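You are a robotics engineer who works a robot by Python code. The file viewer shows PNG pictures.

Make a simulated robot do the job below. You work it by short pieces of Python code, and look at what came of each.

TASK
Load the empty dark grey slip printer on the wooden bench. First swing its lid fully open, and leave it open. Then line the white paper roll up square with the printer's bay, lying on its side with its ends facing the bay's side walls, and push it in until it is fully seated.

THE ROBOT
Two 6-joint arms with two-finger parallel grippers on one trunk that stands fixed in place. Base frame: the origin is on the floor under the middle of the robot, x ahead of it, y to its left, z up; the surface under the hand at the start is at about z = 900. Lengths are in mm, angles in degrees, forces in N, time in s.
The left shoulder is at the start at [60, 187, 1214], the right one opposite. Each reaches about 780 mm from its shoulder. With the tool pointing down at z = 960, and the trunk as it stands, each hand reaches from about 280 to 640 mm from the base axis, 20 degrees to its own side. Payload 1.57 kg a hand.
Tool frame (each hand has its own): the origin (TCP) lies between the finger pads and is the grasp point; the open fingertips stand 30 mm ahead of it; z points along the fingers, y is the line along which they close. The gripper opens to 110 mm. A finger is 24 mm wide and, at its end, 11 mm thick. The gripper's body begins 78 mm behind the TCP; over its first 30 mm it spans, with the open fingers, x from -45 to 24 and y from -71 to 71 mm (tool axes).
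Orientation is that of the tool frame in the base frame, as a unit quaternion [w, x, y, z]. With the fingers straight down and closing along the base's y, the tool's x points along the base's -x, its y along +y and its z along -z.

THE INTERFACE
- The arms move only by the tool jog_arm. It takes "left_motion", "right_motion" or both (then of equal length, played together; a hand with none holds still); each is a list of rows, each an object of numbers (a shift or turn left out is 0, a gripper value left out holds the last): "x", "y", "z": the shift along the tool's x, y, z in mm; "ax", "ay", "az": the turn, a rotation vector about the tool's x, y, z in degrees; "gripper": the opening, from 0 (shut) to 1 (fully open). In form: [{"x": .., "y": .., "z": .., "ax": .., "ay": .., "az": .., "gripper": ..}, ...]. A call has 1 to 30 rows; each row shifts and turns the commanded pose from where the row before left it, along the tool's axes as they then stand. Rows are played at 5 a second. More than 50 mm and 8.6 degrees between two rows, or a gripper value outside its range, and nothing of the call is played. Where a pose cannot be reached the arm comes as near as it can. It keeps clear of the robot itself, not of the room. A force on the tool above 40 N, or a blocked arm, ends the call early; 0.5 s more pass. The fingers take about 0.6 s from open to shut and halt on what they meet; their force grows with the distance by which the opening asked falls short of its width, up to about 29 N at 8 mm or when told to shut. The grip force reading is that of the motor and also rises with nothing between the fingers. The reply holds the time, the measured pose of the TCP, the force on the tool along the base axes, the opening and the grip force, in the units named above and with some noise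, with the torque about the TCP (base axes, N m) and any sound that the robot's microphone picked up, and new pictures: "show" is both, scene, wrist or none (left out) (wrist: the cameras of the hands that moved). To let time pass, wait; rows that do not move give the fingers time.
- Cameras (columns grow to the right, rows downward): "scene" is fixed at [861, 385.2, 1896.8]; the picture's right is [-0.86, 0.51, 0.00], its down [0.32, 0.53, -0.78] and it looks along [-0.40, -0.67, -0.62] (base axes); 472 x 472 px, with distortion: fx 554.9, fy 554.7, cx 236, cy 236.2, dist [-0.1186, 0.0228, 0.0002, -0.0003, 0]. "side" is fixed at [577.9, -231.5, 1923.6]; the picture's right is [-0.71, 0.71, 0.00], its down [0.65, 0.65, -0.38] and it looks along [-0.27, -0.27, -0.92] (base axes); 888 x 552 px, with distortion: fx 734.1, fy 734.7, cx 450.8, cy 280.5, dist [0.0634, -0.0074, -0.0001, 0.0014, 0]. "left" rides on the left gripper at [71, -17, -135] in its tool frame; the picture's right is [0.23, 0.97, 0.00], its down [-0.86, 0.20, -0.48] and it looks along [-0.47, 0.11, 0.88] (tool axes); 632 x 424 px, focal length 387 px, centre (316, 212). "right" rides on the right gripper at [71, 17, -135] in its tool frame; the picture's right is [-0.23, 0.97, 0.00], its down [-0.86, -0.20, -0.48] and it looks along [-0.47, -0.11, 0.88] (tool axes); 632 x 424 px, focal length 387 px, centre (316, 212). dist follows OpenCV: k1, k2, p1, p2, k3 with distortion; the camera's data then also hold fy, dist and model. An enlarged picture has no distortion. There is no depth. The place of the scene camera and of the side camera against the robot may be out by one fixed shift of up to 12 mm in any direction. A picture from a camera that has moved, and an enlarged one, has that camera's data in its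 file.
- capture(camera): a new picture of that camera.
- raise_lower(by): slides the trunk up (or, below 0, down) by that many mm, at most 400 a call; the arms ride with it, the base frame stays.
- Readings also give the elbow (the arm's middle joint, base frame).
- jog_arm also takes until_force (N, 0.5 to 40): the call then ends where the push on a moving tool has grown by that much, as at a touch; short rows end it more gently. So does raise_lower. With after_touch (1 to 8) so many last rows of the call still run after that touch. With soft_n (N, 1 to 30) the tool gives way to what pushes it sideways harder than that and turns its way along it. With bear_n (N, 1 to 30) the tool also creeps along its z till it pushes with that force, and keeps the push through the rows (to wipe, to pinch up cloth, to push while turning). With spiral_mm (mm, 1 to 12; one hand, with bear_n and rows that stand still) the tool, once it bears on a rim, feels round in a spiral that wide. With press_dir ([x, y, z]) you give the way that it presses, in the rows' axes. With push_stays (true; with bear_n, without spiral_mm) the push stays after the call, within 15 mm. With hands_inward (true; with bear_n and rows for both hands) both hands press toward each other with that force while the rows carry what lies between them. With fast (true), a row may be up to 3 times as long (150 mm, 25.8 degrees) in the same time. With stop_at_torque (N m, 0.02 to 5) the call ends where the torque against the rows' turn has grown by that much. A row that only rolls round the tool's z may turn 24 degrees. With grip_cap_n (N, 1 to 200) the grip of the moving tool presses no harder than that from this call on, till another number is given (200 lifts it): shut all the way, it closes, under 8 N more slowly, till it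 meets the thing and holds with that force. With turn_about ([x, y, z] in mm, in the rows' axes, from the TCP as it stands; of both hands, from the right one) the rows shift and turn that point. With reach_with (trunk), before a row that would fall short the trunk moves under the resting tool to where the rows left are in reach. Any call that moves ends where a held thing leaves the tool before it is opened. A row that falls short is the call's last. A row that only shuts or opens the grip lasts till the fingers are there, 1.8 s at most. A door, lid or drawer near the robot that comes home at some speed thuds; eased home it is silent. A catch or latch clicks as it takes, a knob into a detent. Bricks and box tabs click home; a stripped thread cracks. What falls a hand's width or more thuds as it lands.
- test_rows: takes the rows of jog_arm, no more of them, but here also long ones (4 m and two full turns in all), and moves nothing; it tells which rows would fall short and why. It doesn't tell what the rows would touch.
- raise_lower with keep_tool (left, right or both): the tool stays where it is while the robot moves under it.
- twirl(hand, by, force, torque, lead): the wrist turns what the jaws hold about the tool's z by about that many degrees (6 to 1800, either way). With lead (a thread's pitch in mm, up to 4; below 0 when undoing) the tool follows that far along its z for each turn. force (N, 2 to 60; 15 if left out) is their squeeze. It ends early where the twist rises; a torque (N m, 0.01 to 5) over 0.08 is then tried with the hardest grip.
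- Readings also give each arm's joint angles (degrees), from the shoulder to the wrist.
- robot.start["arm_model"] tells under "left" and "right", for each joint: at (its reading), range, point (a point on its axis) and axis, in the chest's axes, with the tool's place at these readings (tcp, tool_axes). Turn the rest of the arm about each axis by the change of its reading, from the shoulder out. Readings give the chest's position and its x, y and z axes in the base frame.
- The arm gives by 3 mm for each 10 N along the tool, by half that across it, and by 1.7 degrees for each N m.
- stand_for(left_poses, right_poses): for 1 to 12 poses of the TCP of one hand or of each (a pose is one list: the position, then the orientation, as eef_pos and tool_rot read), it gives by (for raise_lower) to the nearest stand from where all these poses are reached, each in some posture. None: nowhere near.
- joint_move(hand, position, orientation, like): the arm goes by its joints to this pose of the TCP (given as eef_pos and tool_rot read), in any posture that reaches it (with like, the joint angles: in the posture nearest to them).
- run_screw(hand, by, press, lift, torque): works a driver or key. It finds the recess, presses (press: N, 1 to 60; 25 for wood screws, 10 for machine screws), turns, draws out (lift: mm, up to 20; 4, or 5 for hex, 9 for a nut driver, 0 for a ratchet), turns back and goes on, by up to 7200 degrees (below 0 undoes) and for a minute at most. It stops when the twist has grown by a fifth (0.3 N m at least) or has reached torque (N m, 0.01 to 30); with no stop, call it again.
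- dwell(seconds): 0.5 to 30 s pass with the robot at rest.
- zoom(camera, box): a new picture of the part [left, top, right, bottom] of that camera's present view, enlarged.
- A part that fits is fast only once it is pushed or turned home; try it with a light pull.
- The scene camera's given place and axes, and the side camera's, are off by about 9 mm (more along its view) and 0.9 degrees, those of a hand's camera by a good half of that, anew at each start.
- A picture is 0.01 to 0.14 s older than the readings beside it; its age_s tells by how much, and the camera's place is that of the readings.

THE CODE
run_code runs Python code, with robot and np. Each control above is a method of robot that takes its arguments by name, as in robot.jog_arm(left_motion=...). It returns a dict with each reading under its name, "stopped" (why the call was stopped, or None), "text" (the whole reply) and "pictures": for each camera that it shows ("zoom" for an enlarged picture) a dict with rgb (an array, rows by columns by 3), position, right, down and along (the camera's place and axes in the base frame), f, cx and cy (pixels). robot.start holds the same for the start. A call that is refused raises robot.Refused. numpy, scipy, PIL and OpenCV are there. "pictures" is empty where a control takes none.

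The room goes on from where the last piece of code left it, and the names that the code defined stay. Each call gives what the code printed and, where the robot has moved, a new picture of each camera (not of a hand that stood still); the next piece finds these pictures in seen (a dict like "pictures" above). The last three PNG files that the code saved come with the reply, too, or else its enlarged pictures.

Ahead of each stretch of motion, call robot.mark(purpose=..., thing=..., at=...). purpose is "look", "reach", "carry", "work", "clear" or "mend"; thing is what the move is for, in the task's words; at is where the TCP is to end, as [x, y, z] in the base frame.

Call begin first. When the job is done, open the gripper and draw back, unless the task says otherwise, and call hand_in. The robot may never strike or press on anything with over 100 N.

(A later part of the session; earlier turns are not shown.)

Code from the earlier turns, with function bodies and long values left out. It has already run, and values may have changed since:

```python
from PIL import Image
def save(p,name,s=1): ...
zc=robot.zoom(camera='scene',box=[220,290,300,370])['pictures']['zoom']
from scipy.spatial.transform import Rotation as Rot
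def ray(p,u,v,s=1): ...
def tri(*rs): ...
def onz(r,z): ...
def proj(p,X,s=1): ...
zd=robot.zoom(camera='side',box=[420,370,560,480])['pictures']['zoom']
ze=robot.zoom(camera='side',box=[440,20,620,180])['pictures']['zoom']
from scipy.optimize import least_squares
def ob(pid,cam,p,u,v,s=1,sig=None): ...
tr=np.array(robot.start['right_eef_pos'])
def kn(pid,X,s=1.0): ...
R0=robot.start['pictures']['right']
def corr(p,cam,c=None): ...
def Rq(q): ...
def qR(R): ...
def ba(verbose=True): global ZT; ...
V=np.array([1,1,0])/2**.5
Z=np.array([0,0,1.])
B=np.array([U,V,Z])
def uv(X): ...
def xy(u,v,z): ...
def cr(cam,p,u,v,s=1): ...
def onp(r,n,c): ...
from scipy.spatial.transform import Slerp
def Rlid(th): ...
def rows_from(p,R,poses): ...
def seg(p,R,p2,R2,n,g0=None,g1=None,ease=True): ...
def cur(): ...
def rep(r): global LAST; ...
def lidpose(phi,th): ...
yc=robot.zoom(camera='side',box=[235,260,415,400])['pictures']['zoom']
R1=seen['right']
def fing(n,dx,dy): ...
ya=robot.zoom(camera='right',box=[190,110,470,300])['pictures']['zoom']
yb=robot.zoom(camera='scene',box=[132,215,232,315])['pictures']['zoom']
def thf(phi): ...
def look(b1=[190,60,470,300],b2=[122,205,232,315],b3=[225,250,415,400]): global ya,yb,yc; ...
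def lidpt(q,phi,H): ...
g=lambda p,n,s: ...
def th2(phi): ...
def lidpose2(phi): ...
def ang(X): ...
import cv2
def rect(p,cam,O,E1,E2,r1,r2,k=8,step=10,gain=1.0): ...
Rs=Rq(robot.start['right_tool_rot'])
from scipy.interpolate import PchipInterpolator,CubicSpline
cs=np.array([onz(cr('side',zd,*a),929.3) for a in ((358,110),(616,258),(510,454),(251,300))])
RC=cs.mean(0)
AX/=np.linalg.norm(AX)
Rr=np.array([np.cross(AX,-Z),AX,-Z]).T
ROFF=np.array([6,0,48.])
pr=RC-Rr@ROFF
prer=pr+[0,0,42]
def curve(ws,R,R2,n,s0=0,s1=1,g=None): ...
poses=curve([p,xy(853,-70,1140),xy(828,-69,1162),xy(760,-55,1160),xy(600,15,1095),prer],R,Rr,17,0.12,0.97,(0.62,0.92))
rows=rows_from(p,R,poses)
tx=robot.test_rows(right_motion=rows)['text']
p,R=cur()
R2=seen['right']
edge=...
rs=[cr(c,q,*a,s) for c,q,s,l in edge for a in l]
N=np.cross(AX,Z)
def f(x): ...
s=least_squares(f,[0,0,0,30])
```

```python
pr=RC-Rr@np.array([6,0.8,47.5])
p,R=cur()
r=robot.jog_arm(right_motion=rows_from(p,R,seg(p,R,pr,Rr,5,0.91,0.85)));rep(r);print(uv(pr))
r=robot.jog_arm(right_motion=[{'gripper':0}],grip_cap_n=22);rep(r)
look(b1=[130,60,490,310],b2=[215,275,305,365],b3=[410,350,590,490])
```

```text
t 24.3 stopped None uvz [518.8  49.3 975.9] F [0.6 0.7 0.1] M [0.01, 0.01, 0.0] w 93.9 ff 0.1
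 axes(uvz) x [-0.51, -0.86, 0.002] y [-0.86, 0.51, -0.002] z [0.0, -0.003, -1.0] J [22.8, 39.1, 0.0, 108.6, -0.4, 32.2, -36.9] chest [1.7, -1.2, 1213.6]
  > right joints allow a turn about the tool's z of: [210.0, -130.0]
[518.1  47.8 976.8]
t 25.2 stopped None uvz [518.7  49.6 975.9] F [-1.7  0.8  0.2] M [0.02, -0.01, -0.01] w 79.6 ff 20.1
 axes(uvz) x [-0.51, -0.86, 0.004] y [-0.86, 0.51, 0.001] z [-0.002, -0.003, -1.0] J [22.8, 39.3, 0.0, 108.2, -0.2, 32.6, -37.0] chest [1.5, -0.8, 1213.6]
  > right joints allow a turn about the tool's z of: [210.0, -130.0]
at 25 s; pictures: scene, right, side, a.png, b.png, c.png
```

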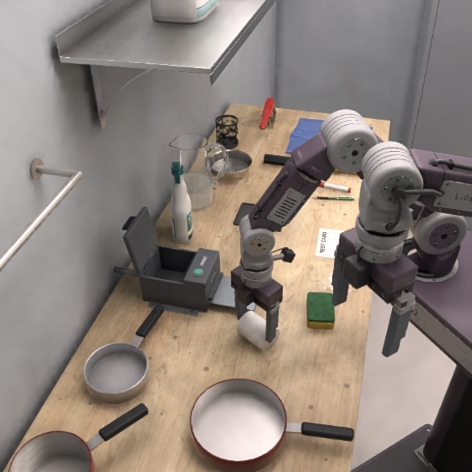

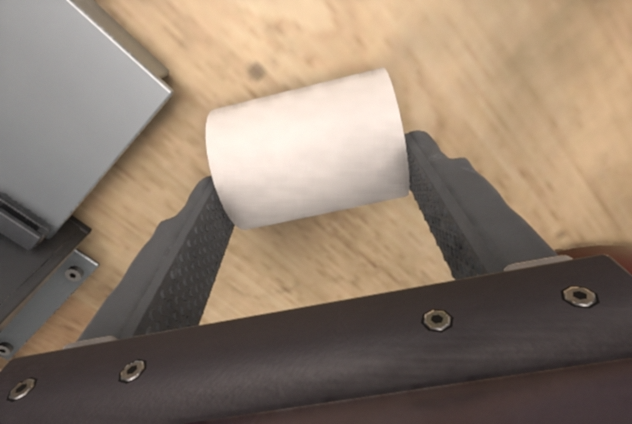

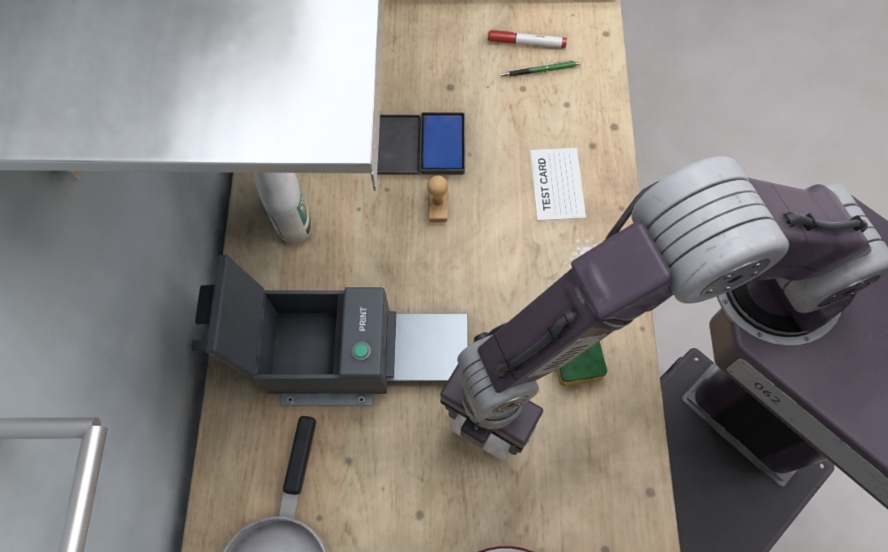

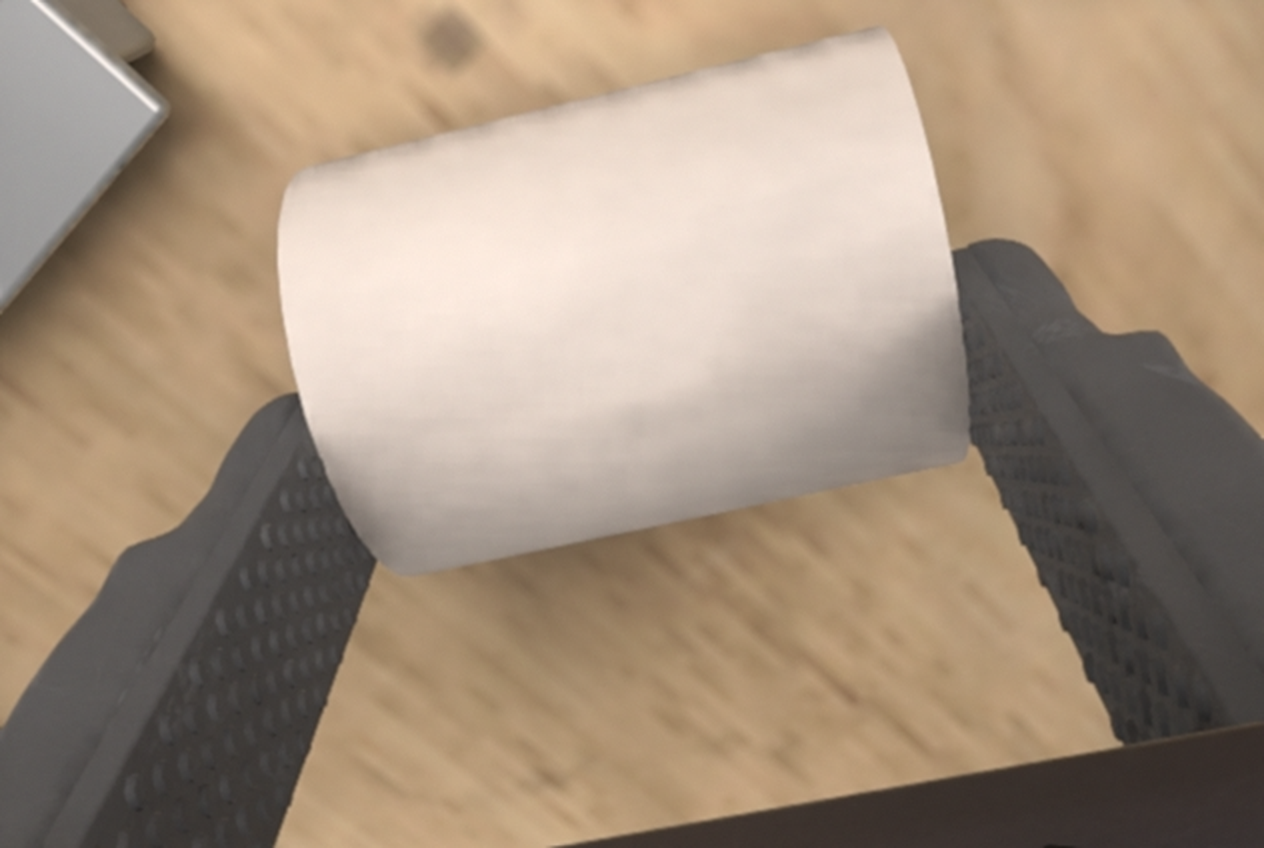

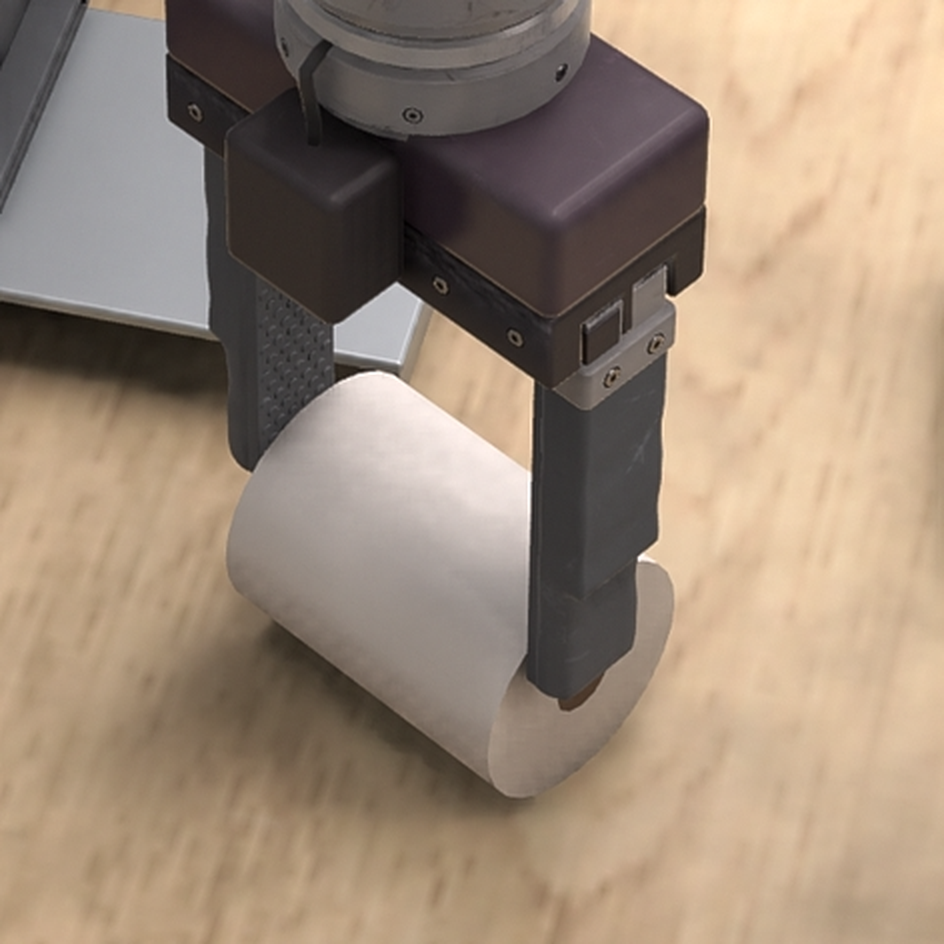

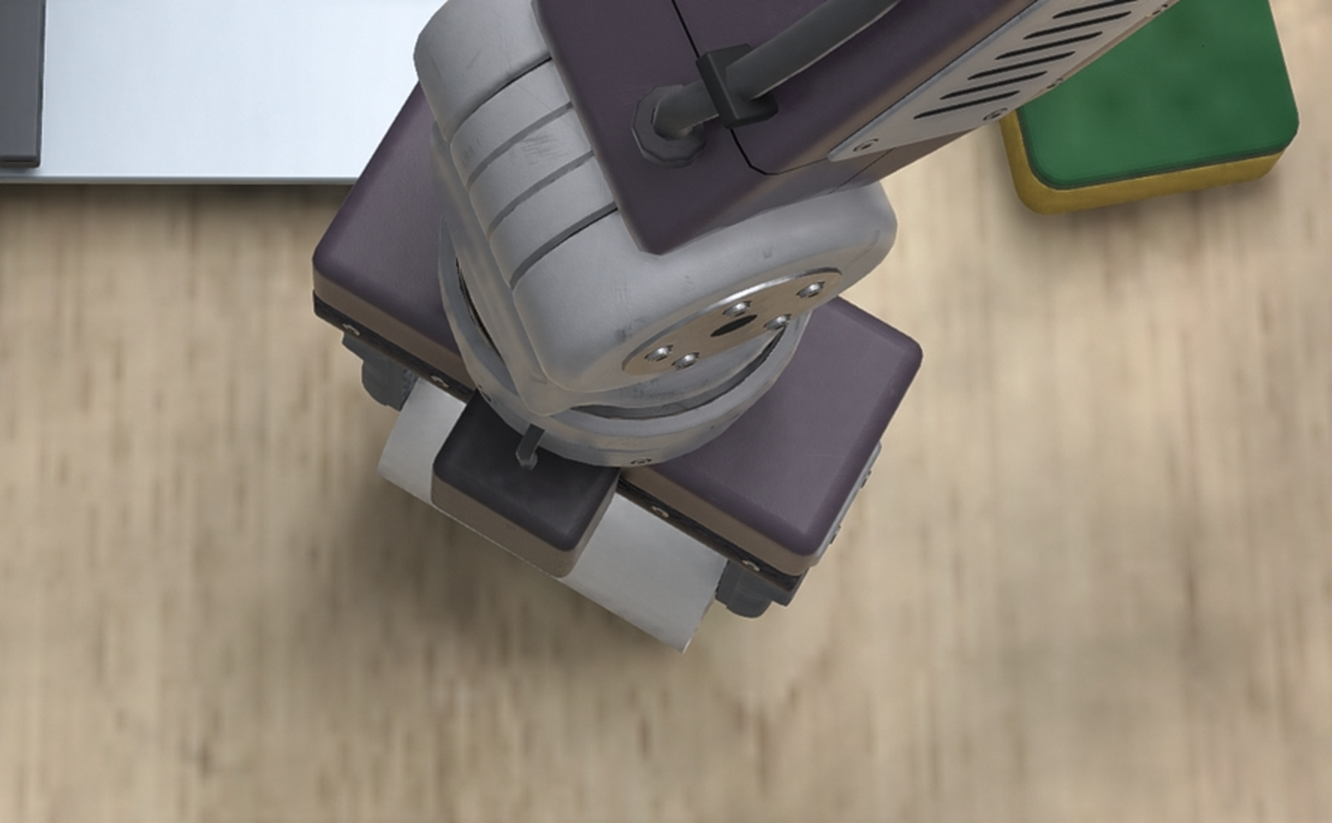

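```python
p,R=cur();ROFF=R.T@(RC-p);ROFF[1]=0;print(ROFF)
def baypose(z,th,u=770.,v=-69.8):
    R=Rlid(th);return xy(u,v,z)-R@ROFF,R
pa,Ra=baypose(1025,17);pe,Re=baypose(935,14.5)
poses=curve([p,xy(521,47,1025),xy(570,15,1092),xy(670,-45,1116),xy(745,-68,1108),pa],R,Ra,18,0.1,0.92)
rows=rows_from(p,R,poses)
print(max(np.linalg.norm([r['x'],r['y'],r['z']]) for r in rows),max(np.linalg.norm([r['ax'],r['ay'],r['az']]) for r in rows))
for q in poses:print(uv(q[0]+q[1]@ROFF))
tx=robot.test_rows(right_motion=rows_from(p,R,poses+seg(pa,Ra,pe,Re,4)))['text'];print(tx)
if 'every row is in reach' in tx:
    robot.mark(purpose='carry',thing='white paper roll',at=pe.tolist())
    r=robot.jog_arm(right_motion=rows);rep(r);print(uv(pa))
    look(b1=[100,20,520,310],b2=[112,195,232,315],b3=[195,250,395,400])
```

```text
[ 7.6  0.  46.6]
29.836763015696345 5.615898463624334
[514.7  42.7 938.6]
[515.2  42.2 952.1]
[516.2  41.2 968.6]
[518.9  39.8 986.4]
[ 528.6   34.3 1006.8]
[ 545.    25.  1027.3]
[ 564.6   13.8 1042.8]
[ 584.9    1.9 1051.8]
[ 608.6  -12.7 1059.5]
[ 634.4  -27.7 1065.3]
[ 660.4  -40.8 1068.4]
[ 686.3  -50.6 1068.6]
[ 713.6  -59.4 1067. ]
[ 737.   -65.5 1064.2]
[ 752.4  -68.2 1060.5]
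[ 761.6  -69.2 1049.2]
[ 767.1  -69.7 1035.1]
[ 770.   -69.8 1025. ]
every row is in reach
t 29.8 stopped None uvz [ 763.   -70.9 1070.5] F [ 1.3 -0.6 -1.3] M [0.01, 0.02, -0.02] w 79.5 ff 19.5
 axes(uvz) x [-0.957, -0.003, -0.29] y [-0.003, 1.0, 0.002] z [0.29, 0.003, -0.957] J [42.8, 59.4, 0.0, 43.8, -0.6, 59.8, 2.2] chest [1.3, -2.0, 1214.2]
  > right joints allow a turn about the tool's z of: [170.0, -170.0]
[ 763.7  -69.8 1071.8]
at 30 s; pictures: scene, right, side, a.png, b.png, c.png
```

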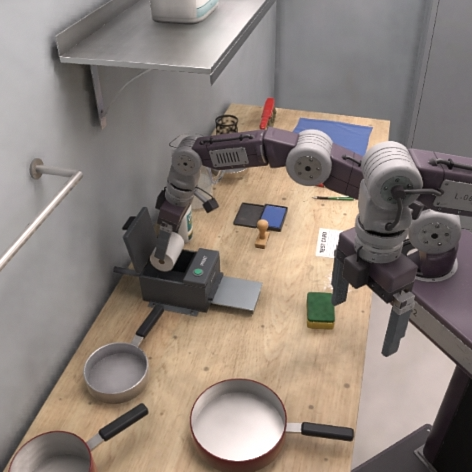

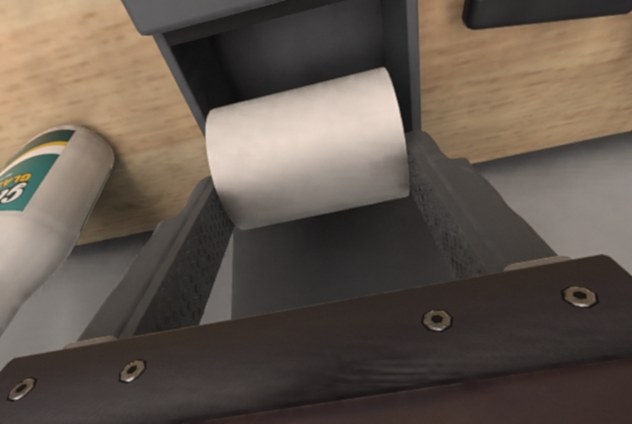

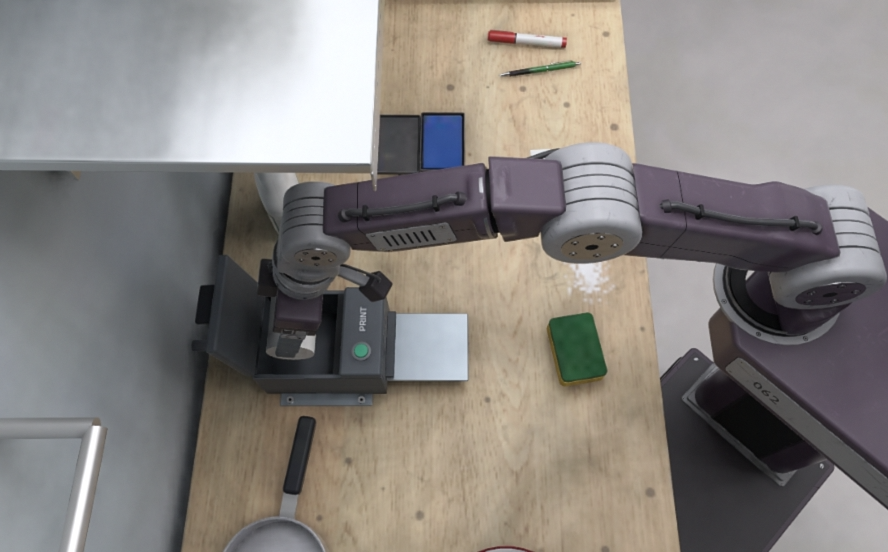

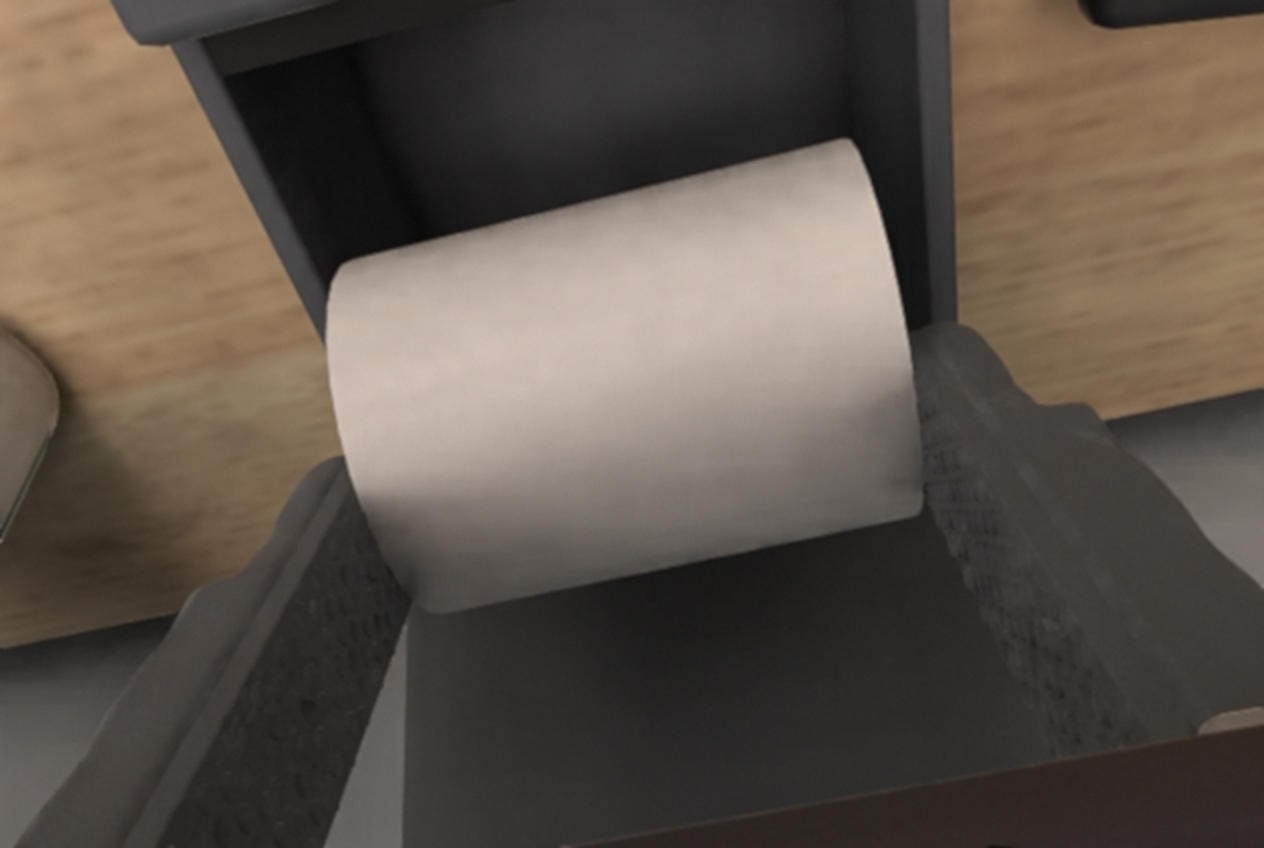

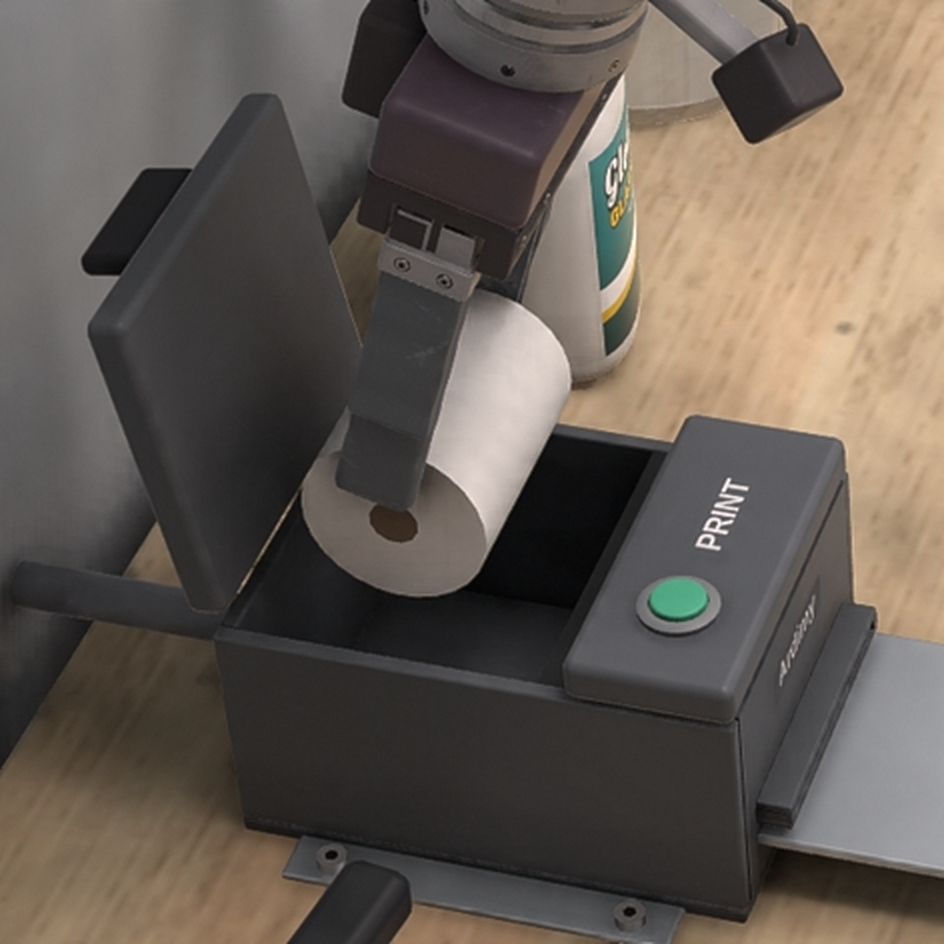

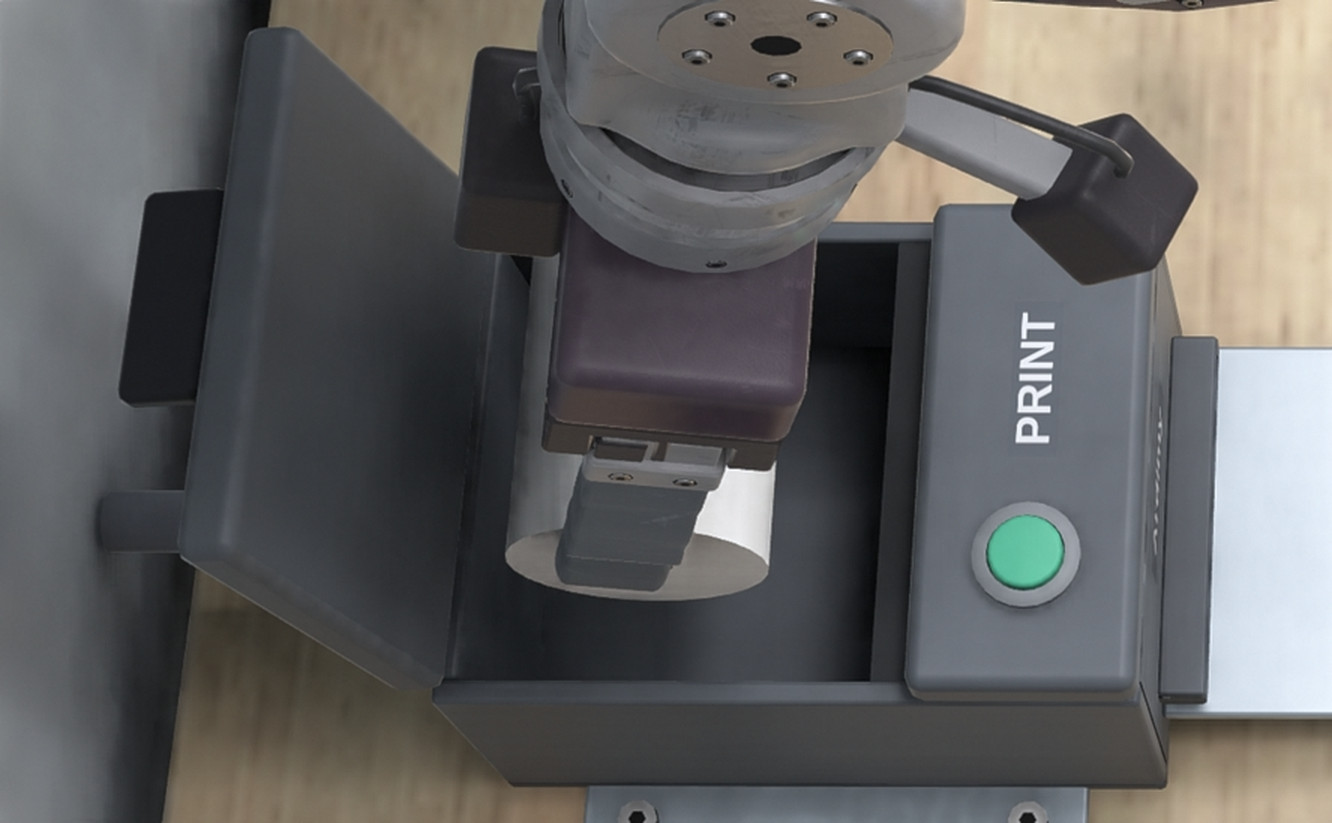

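```python
X,e=tri(cr('side',yc,637,563,1.5),cr('scene',yb,394,521,2));print('end',uv(X),e)
rim=[uv(onz(cr('right',ya,*a,2),985)) for a in ((224,76),(330,280),(916,10),(930,310),(172,46),(950,10))]
for q in rim:print(q)
vc=np.mean([q[1] for q in rim]);print(vc)
if abs(vc+70)<2.5:
    p,R=cur()
    pm,Rm=baypose(948,14.5,v=-70.1)
    r=robot.jog_arm(right_motion=rows_from(p,R,seg(p,R,pm,Rm,8)));rep(r);print(uv(pm))
    pe,Re=baypose(928,14.5,v=-70.1)
    robot.mark(purpose='work',thing='white paper roll',at=baypose(935,14.5,v=-70.1)[0].tolist())
    p,R=cur()
    r=robot.jog_arm(right_motion=rows_from(p,R,seg(p,R,pe,Re,10,ease=False)),until_force=6);rep(r)
    p,R=cur();print('roll',uv(p+R@ROFF))
    look(b1=[100,20,520,310],b2=[112,195,232,315],b3=[195,250,395,400])
```

```text
end [ 770.1  -30.8 1024.7] [0.1, 0.1]
[ 721.2 -128.   985. ]
[ 760.5 -126.7  985. ]
[737.7 -16.2 985. ]
[796.1 -16.1 985. ]
[ 715.  -133.6  985. ]
[739.  -10.7 985. ]
-71.87744271749928
t 31.8 stopped None uvz [766.6 -68.9 996.5] F [ 0.6 -1.4 -2.3] M [0.04, 0.01, 0.0] w 79.5 ff 19.0
 axes(uvz) x [-0.967, -0.003, -0.255] y [-0.003, 1.0, 0.0] z [0.255, 0.001, -0.967] J [42.7, 69.2, 0.0, 40.1, -0.6, 55.9, 2.4] chest [1.4, -2.0, 1214.2]
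  > right joints allow a turn about the tool's z of: [170.0, -170.0]
[765.7 -70.1 995.1]
t 34.3 stopped stopped in row 10 (right hand): the force on the tool changed by as much as was asked; the commanded pose now lies on the row's line, as far along as the tool got uvz [767.5 -68.9 982.6] F [-0.9  0.6 -1.2] M [-0.0, 0.04, 0.01] w 79.5 ff 19.9
 axes(uvz) x [-0.969, 0.003, -0.246] y [0.003, 1.0, -0.001] z [0.246, -0.002, -0.969] J [42.8, 71.4, 0.0, 38.4, -0.7, 55.8, 2.6] chest [1.3, -1.9, 1214.1]
  > right joints allow a turn about the tool's z of: [170.0, -170.0]
  > stopped in row 10 (right hand): the force on the tool changed by as much as was asked; the commanded pose now lies on the row's line, as far along as the tool got
roll [771.5 -68.9 935.5]
at 34 s; pictures: scene, right, side, a.png, b.png, c.png
```

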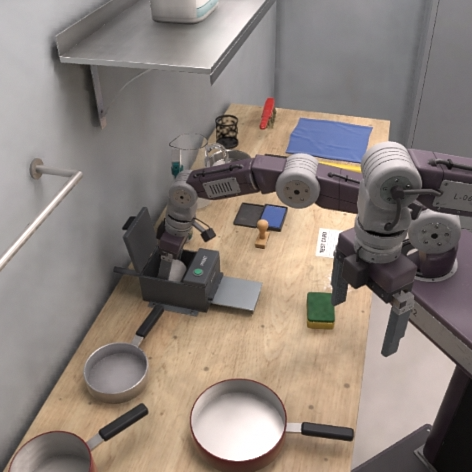

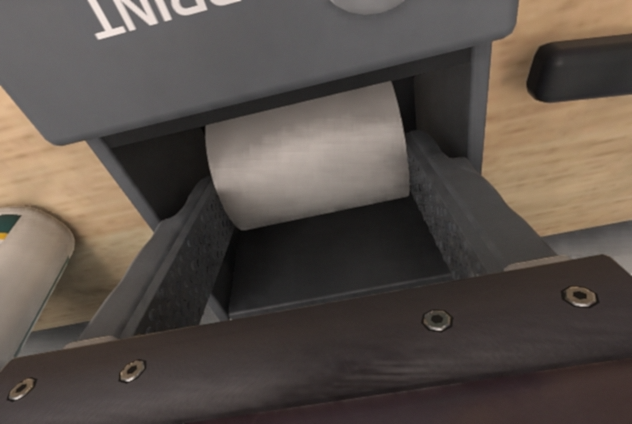

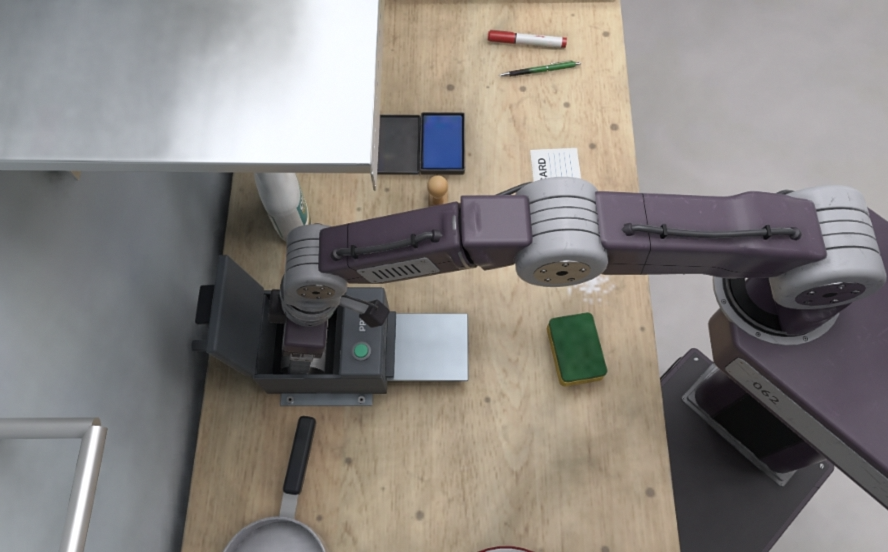

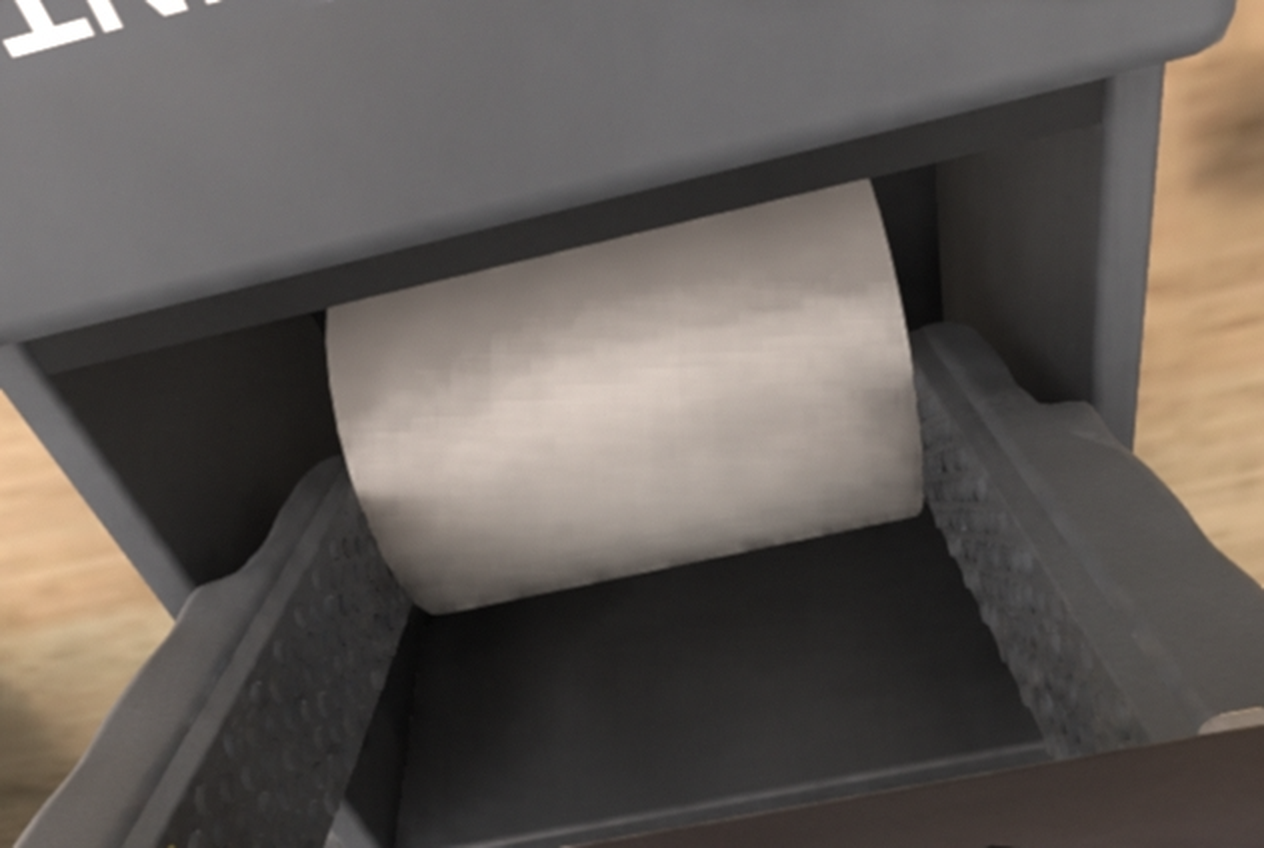

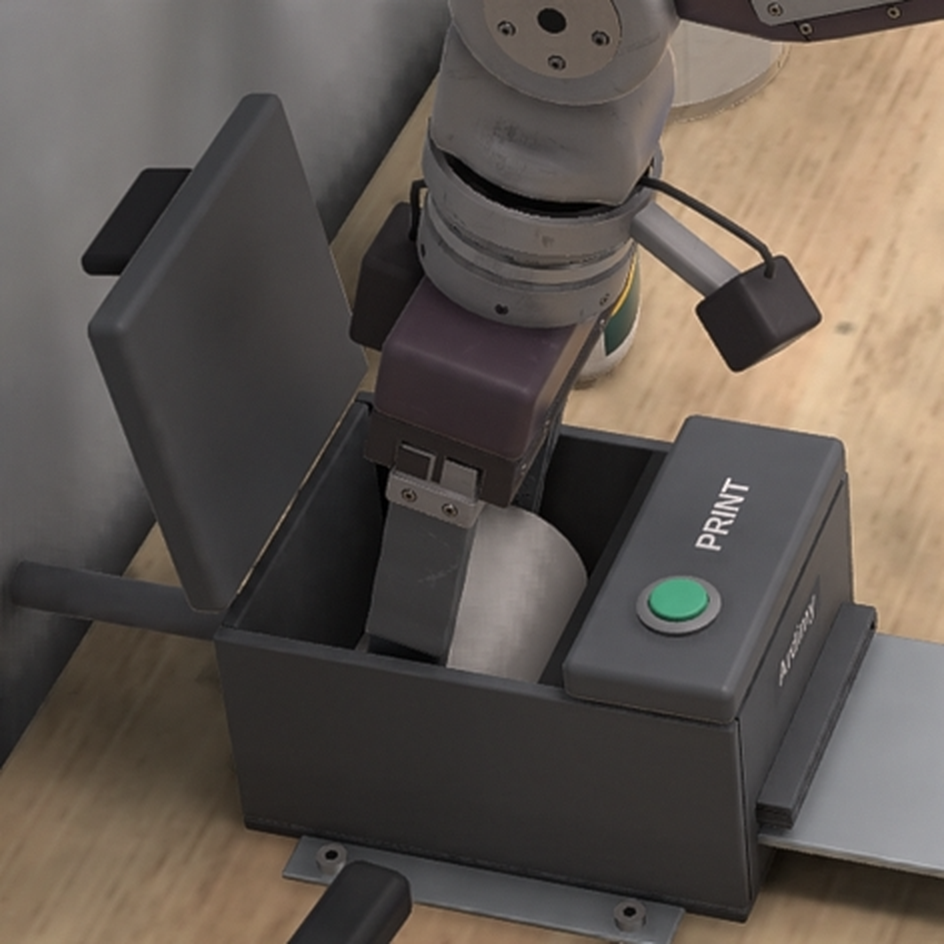

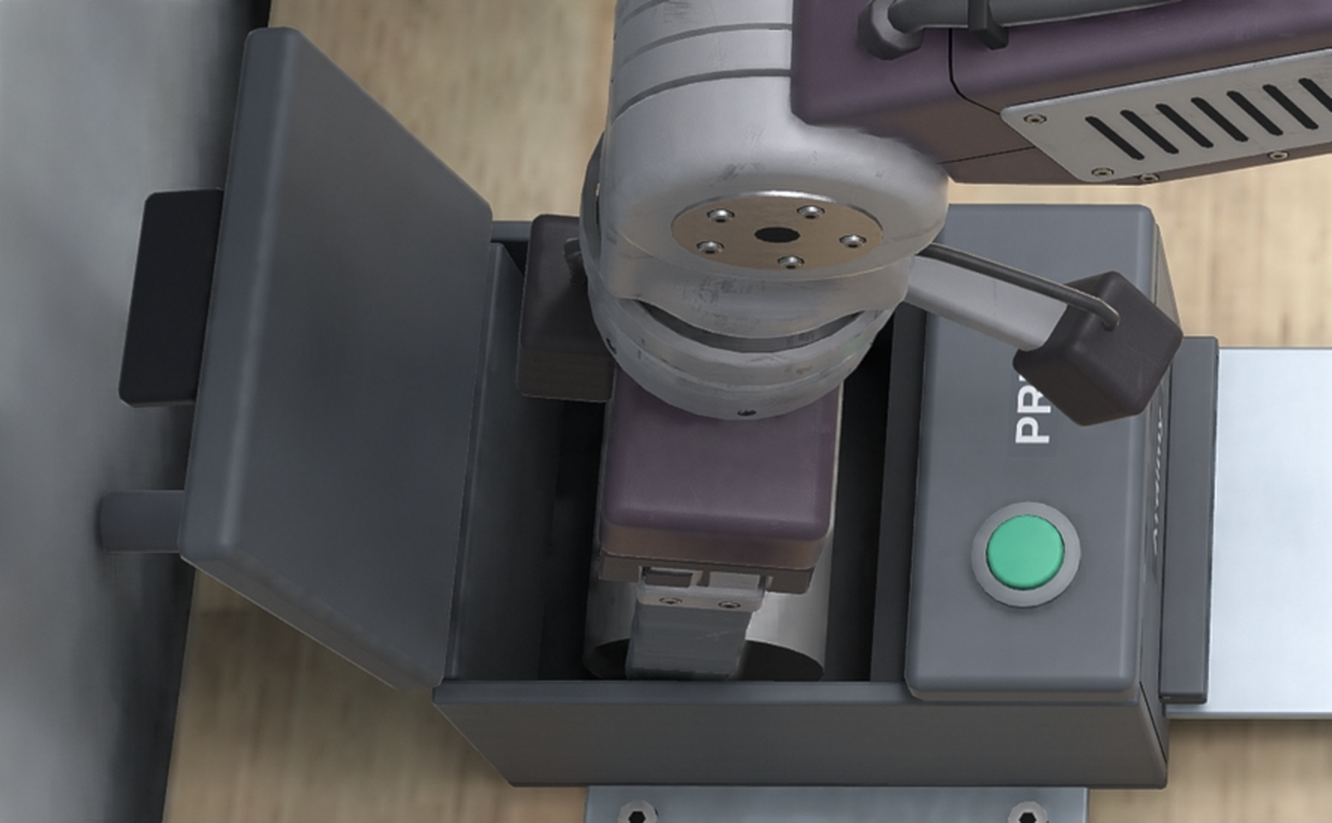

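```python
p,R=cur()
q=p+xy(0,-1.0,-2.8)
r=robot.jog_arm(right_motion=rows_from(p,R,[(p+xy(0,-1.0,-1.0),R),(q,R),(q,R),(q,R)]));rep(r)
p,R=cur();print('roll',uv(p+R@ROFF))
```

```text
t 35.2 stopped None uvz [766.9 -68.7 982.5] F [-0.6  1.   4.1] M [-0.01, 0.01, 0.01] w 79.5 ff 19.4
 axes(uvz) x [-0.968, 0.001, -0.251] y [0.001, 1.0, 0.001] z [0.251, 0.001, -0.968] J [42.8, 71.4, 0.0, 38.7, -0.6, 55.4, 2.6] chest [-0.8, -1.7, 1213.4]
  > right joints allow a turn about the tool's z of: [170.0, -170.0]
roll [771.2 -68.7 935.4]
at 35 s; pictures: scene, side
```

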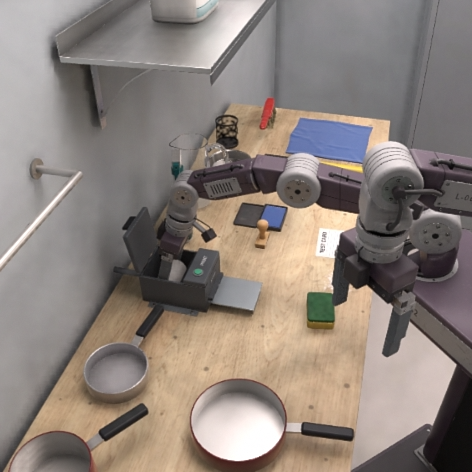

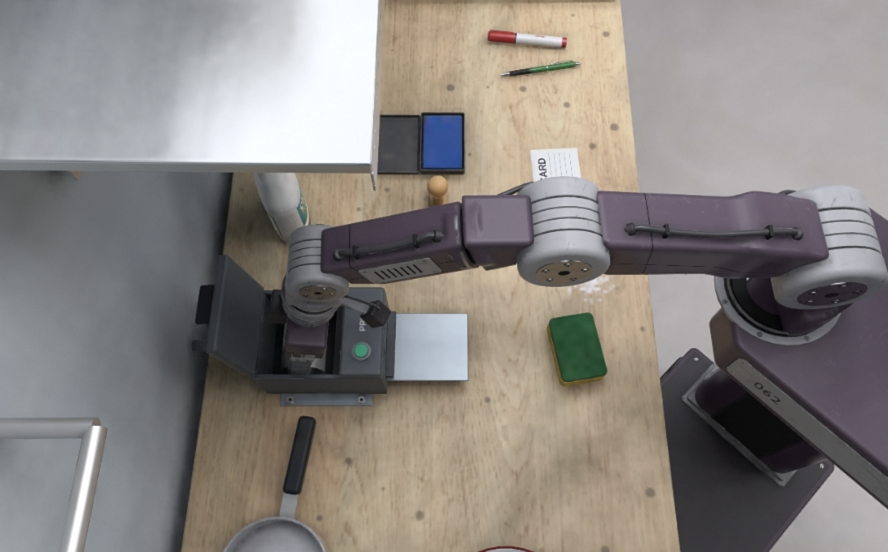

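```python
p,R=cur()
end=xy(610,-150,1170);Rend=Rlid(8)
robot.mark(purpose='clear',thing='white paper roll',at=end.tolist())
q=p+[0,0,2.3]
r=robot.jog_arm(right_motion=rows_from(p,R,[(q,R),(q,R)])+[{'gripper':85/110}]);rep(r)
if r['right_gripper_width']>82 and not r['stopped']:
    p,R=cur();u0,v0,z0=uv(p)
    poses=[(xy(u0,v0-0.5,z0+d),R) for d in (4,14,30,50)]
    c=curve([poses[-1][0],xy(u0-6,v0-2,1070),xy(715,-92,1125),end],R,Rend,9,0.1,1,(85/110,1.0))
    ws=np.array([poses[-1][0],xy(u0-6,v0-2,1070),xy(715,-92,1125),end]);d=np.r_[0,np.cumsum(np.linalg.norm(np.diff(ws,axis=0),axis=1))];sp=PchipInterpolator(d/d[-1],ws@B.T);sl=Slerp([0,1],Rot.from_matrix([R,Rend]))
    for s_ in (0.11,0.24,0.38,0.53,0.68,0.81,0.91,0.97,1.0):poses.append((B.T@sp(s_),sl(s_).as_matrix(),85/110+25/110*max(0,(s_-0.11)/0.89)))
    rows=rows_from(p,R,poses)
    for w in rows:
        if 'gripper' in w:w['gripper']=min(1.0,w['gripper'])
    r=robot.jog_arm(right_motion=rows);rep(r)
look(b1=[150,100,480,330],b2=[112,195,232,315],b3=[180,250,400,410])
```

```text
t 36.3 stopped None uvz [766.5 -69.9 980.7] F [0.3 0.4 1.8] M [-0.01, 0.01, -0.01] w 84.9 ff 0.1
 axes(uvz) x [-0.969, 0.0, -0.245] y [0.0, 1.0, -0.001] z [0.245, -0.001, -0.969] J [42.8, 71.4, 0.0, 38.5, -0.7, 55.7, 2.6] chest [2.2, -2.1, 1213.4]
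  > right joints allow a turn about the tool's z of: [170.0, -170.0]
t 39.5 stopped None uvz [ 608.  -151.1 1168.4] F [ 0.9 -0.9  0.1] M [-0.01, -0.01, 0.0] w 107.7 ff 0.1
 axes(uvz) x [-0.989, -0.002, -0.146] y [-0.001, 1.0, -0.002] z [0.146, -0.002, -0.989] J [53.6, 25.2, 0.0, 83.1, 1.4, 63.4, -9.3] chest [1.4, -1.8, 1214.0]
  > right joints allow a turn about the tool's z of: [180.0, -160.0]
at 40 s; pictures: scene, right, side, a.png, b.png, c.png
```

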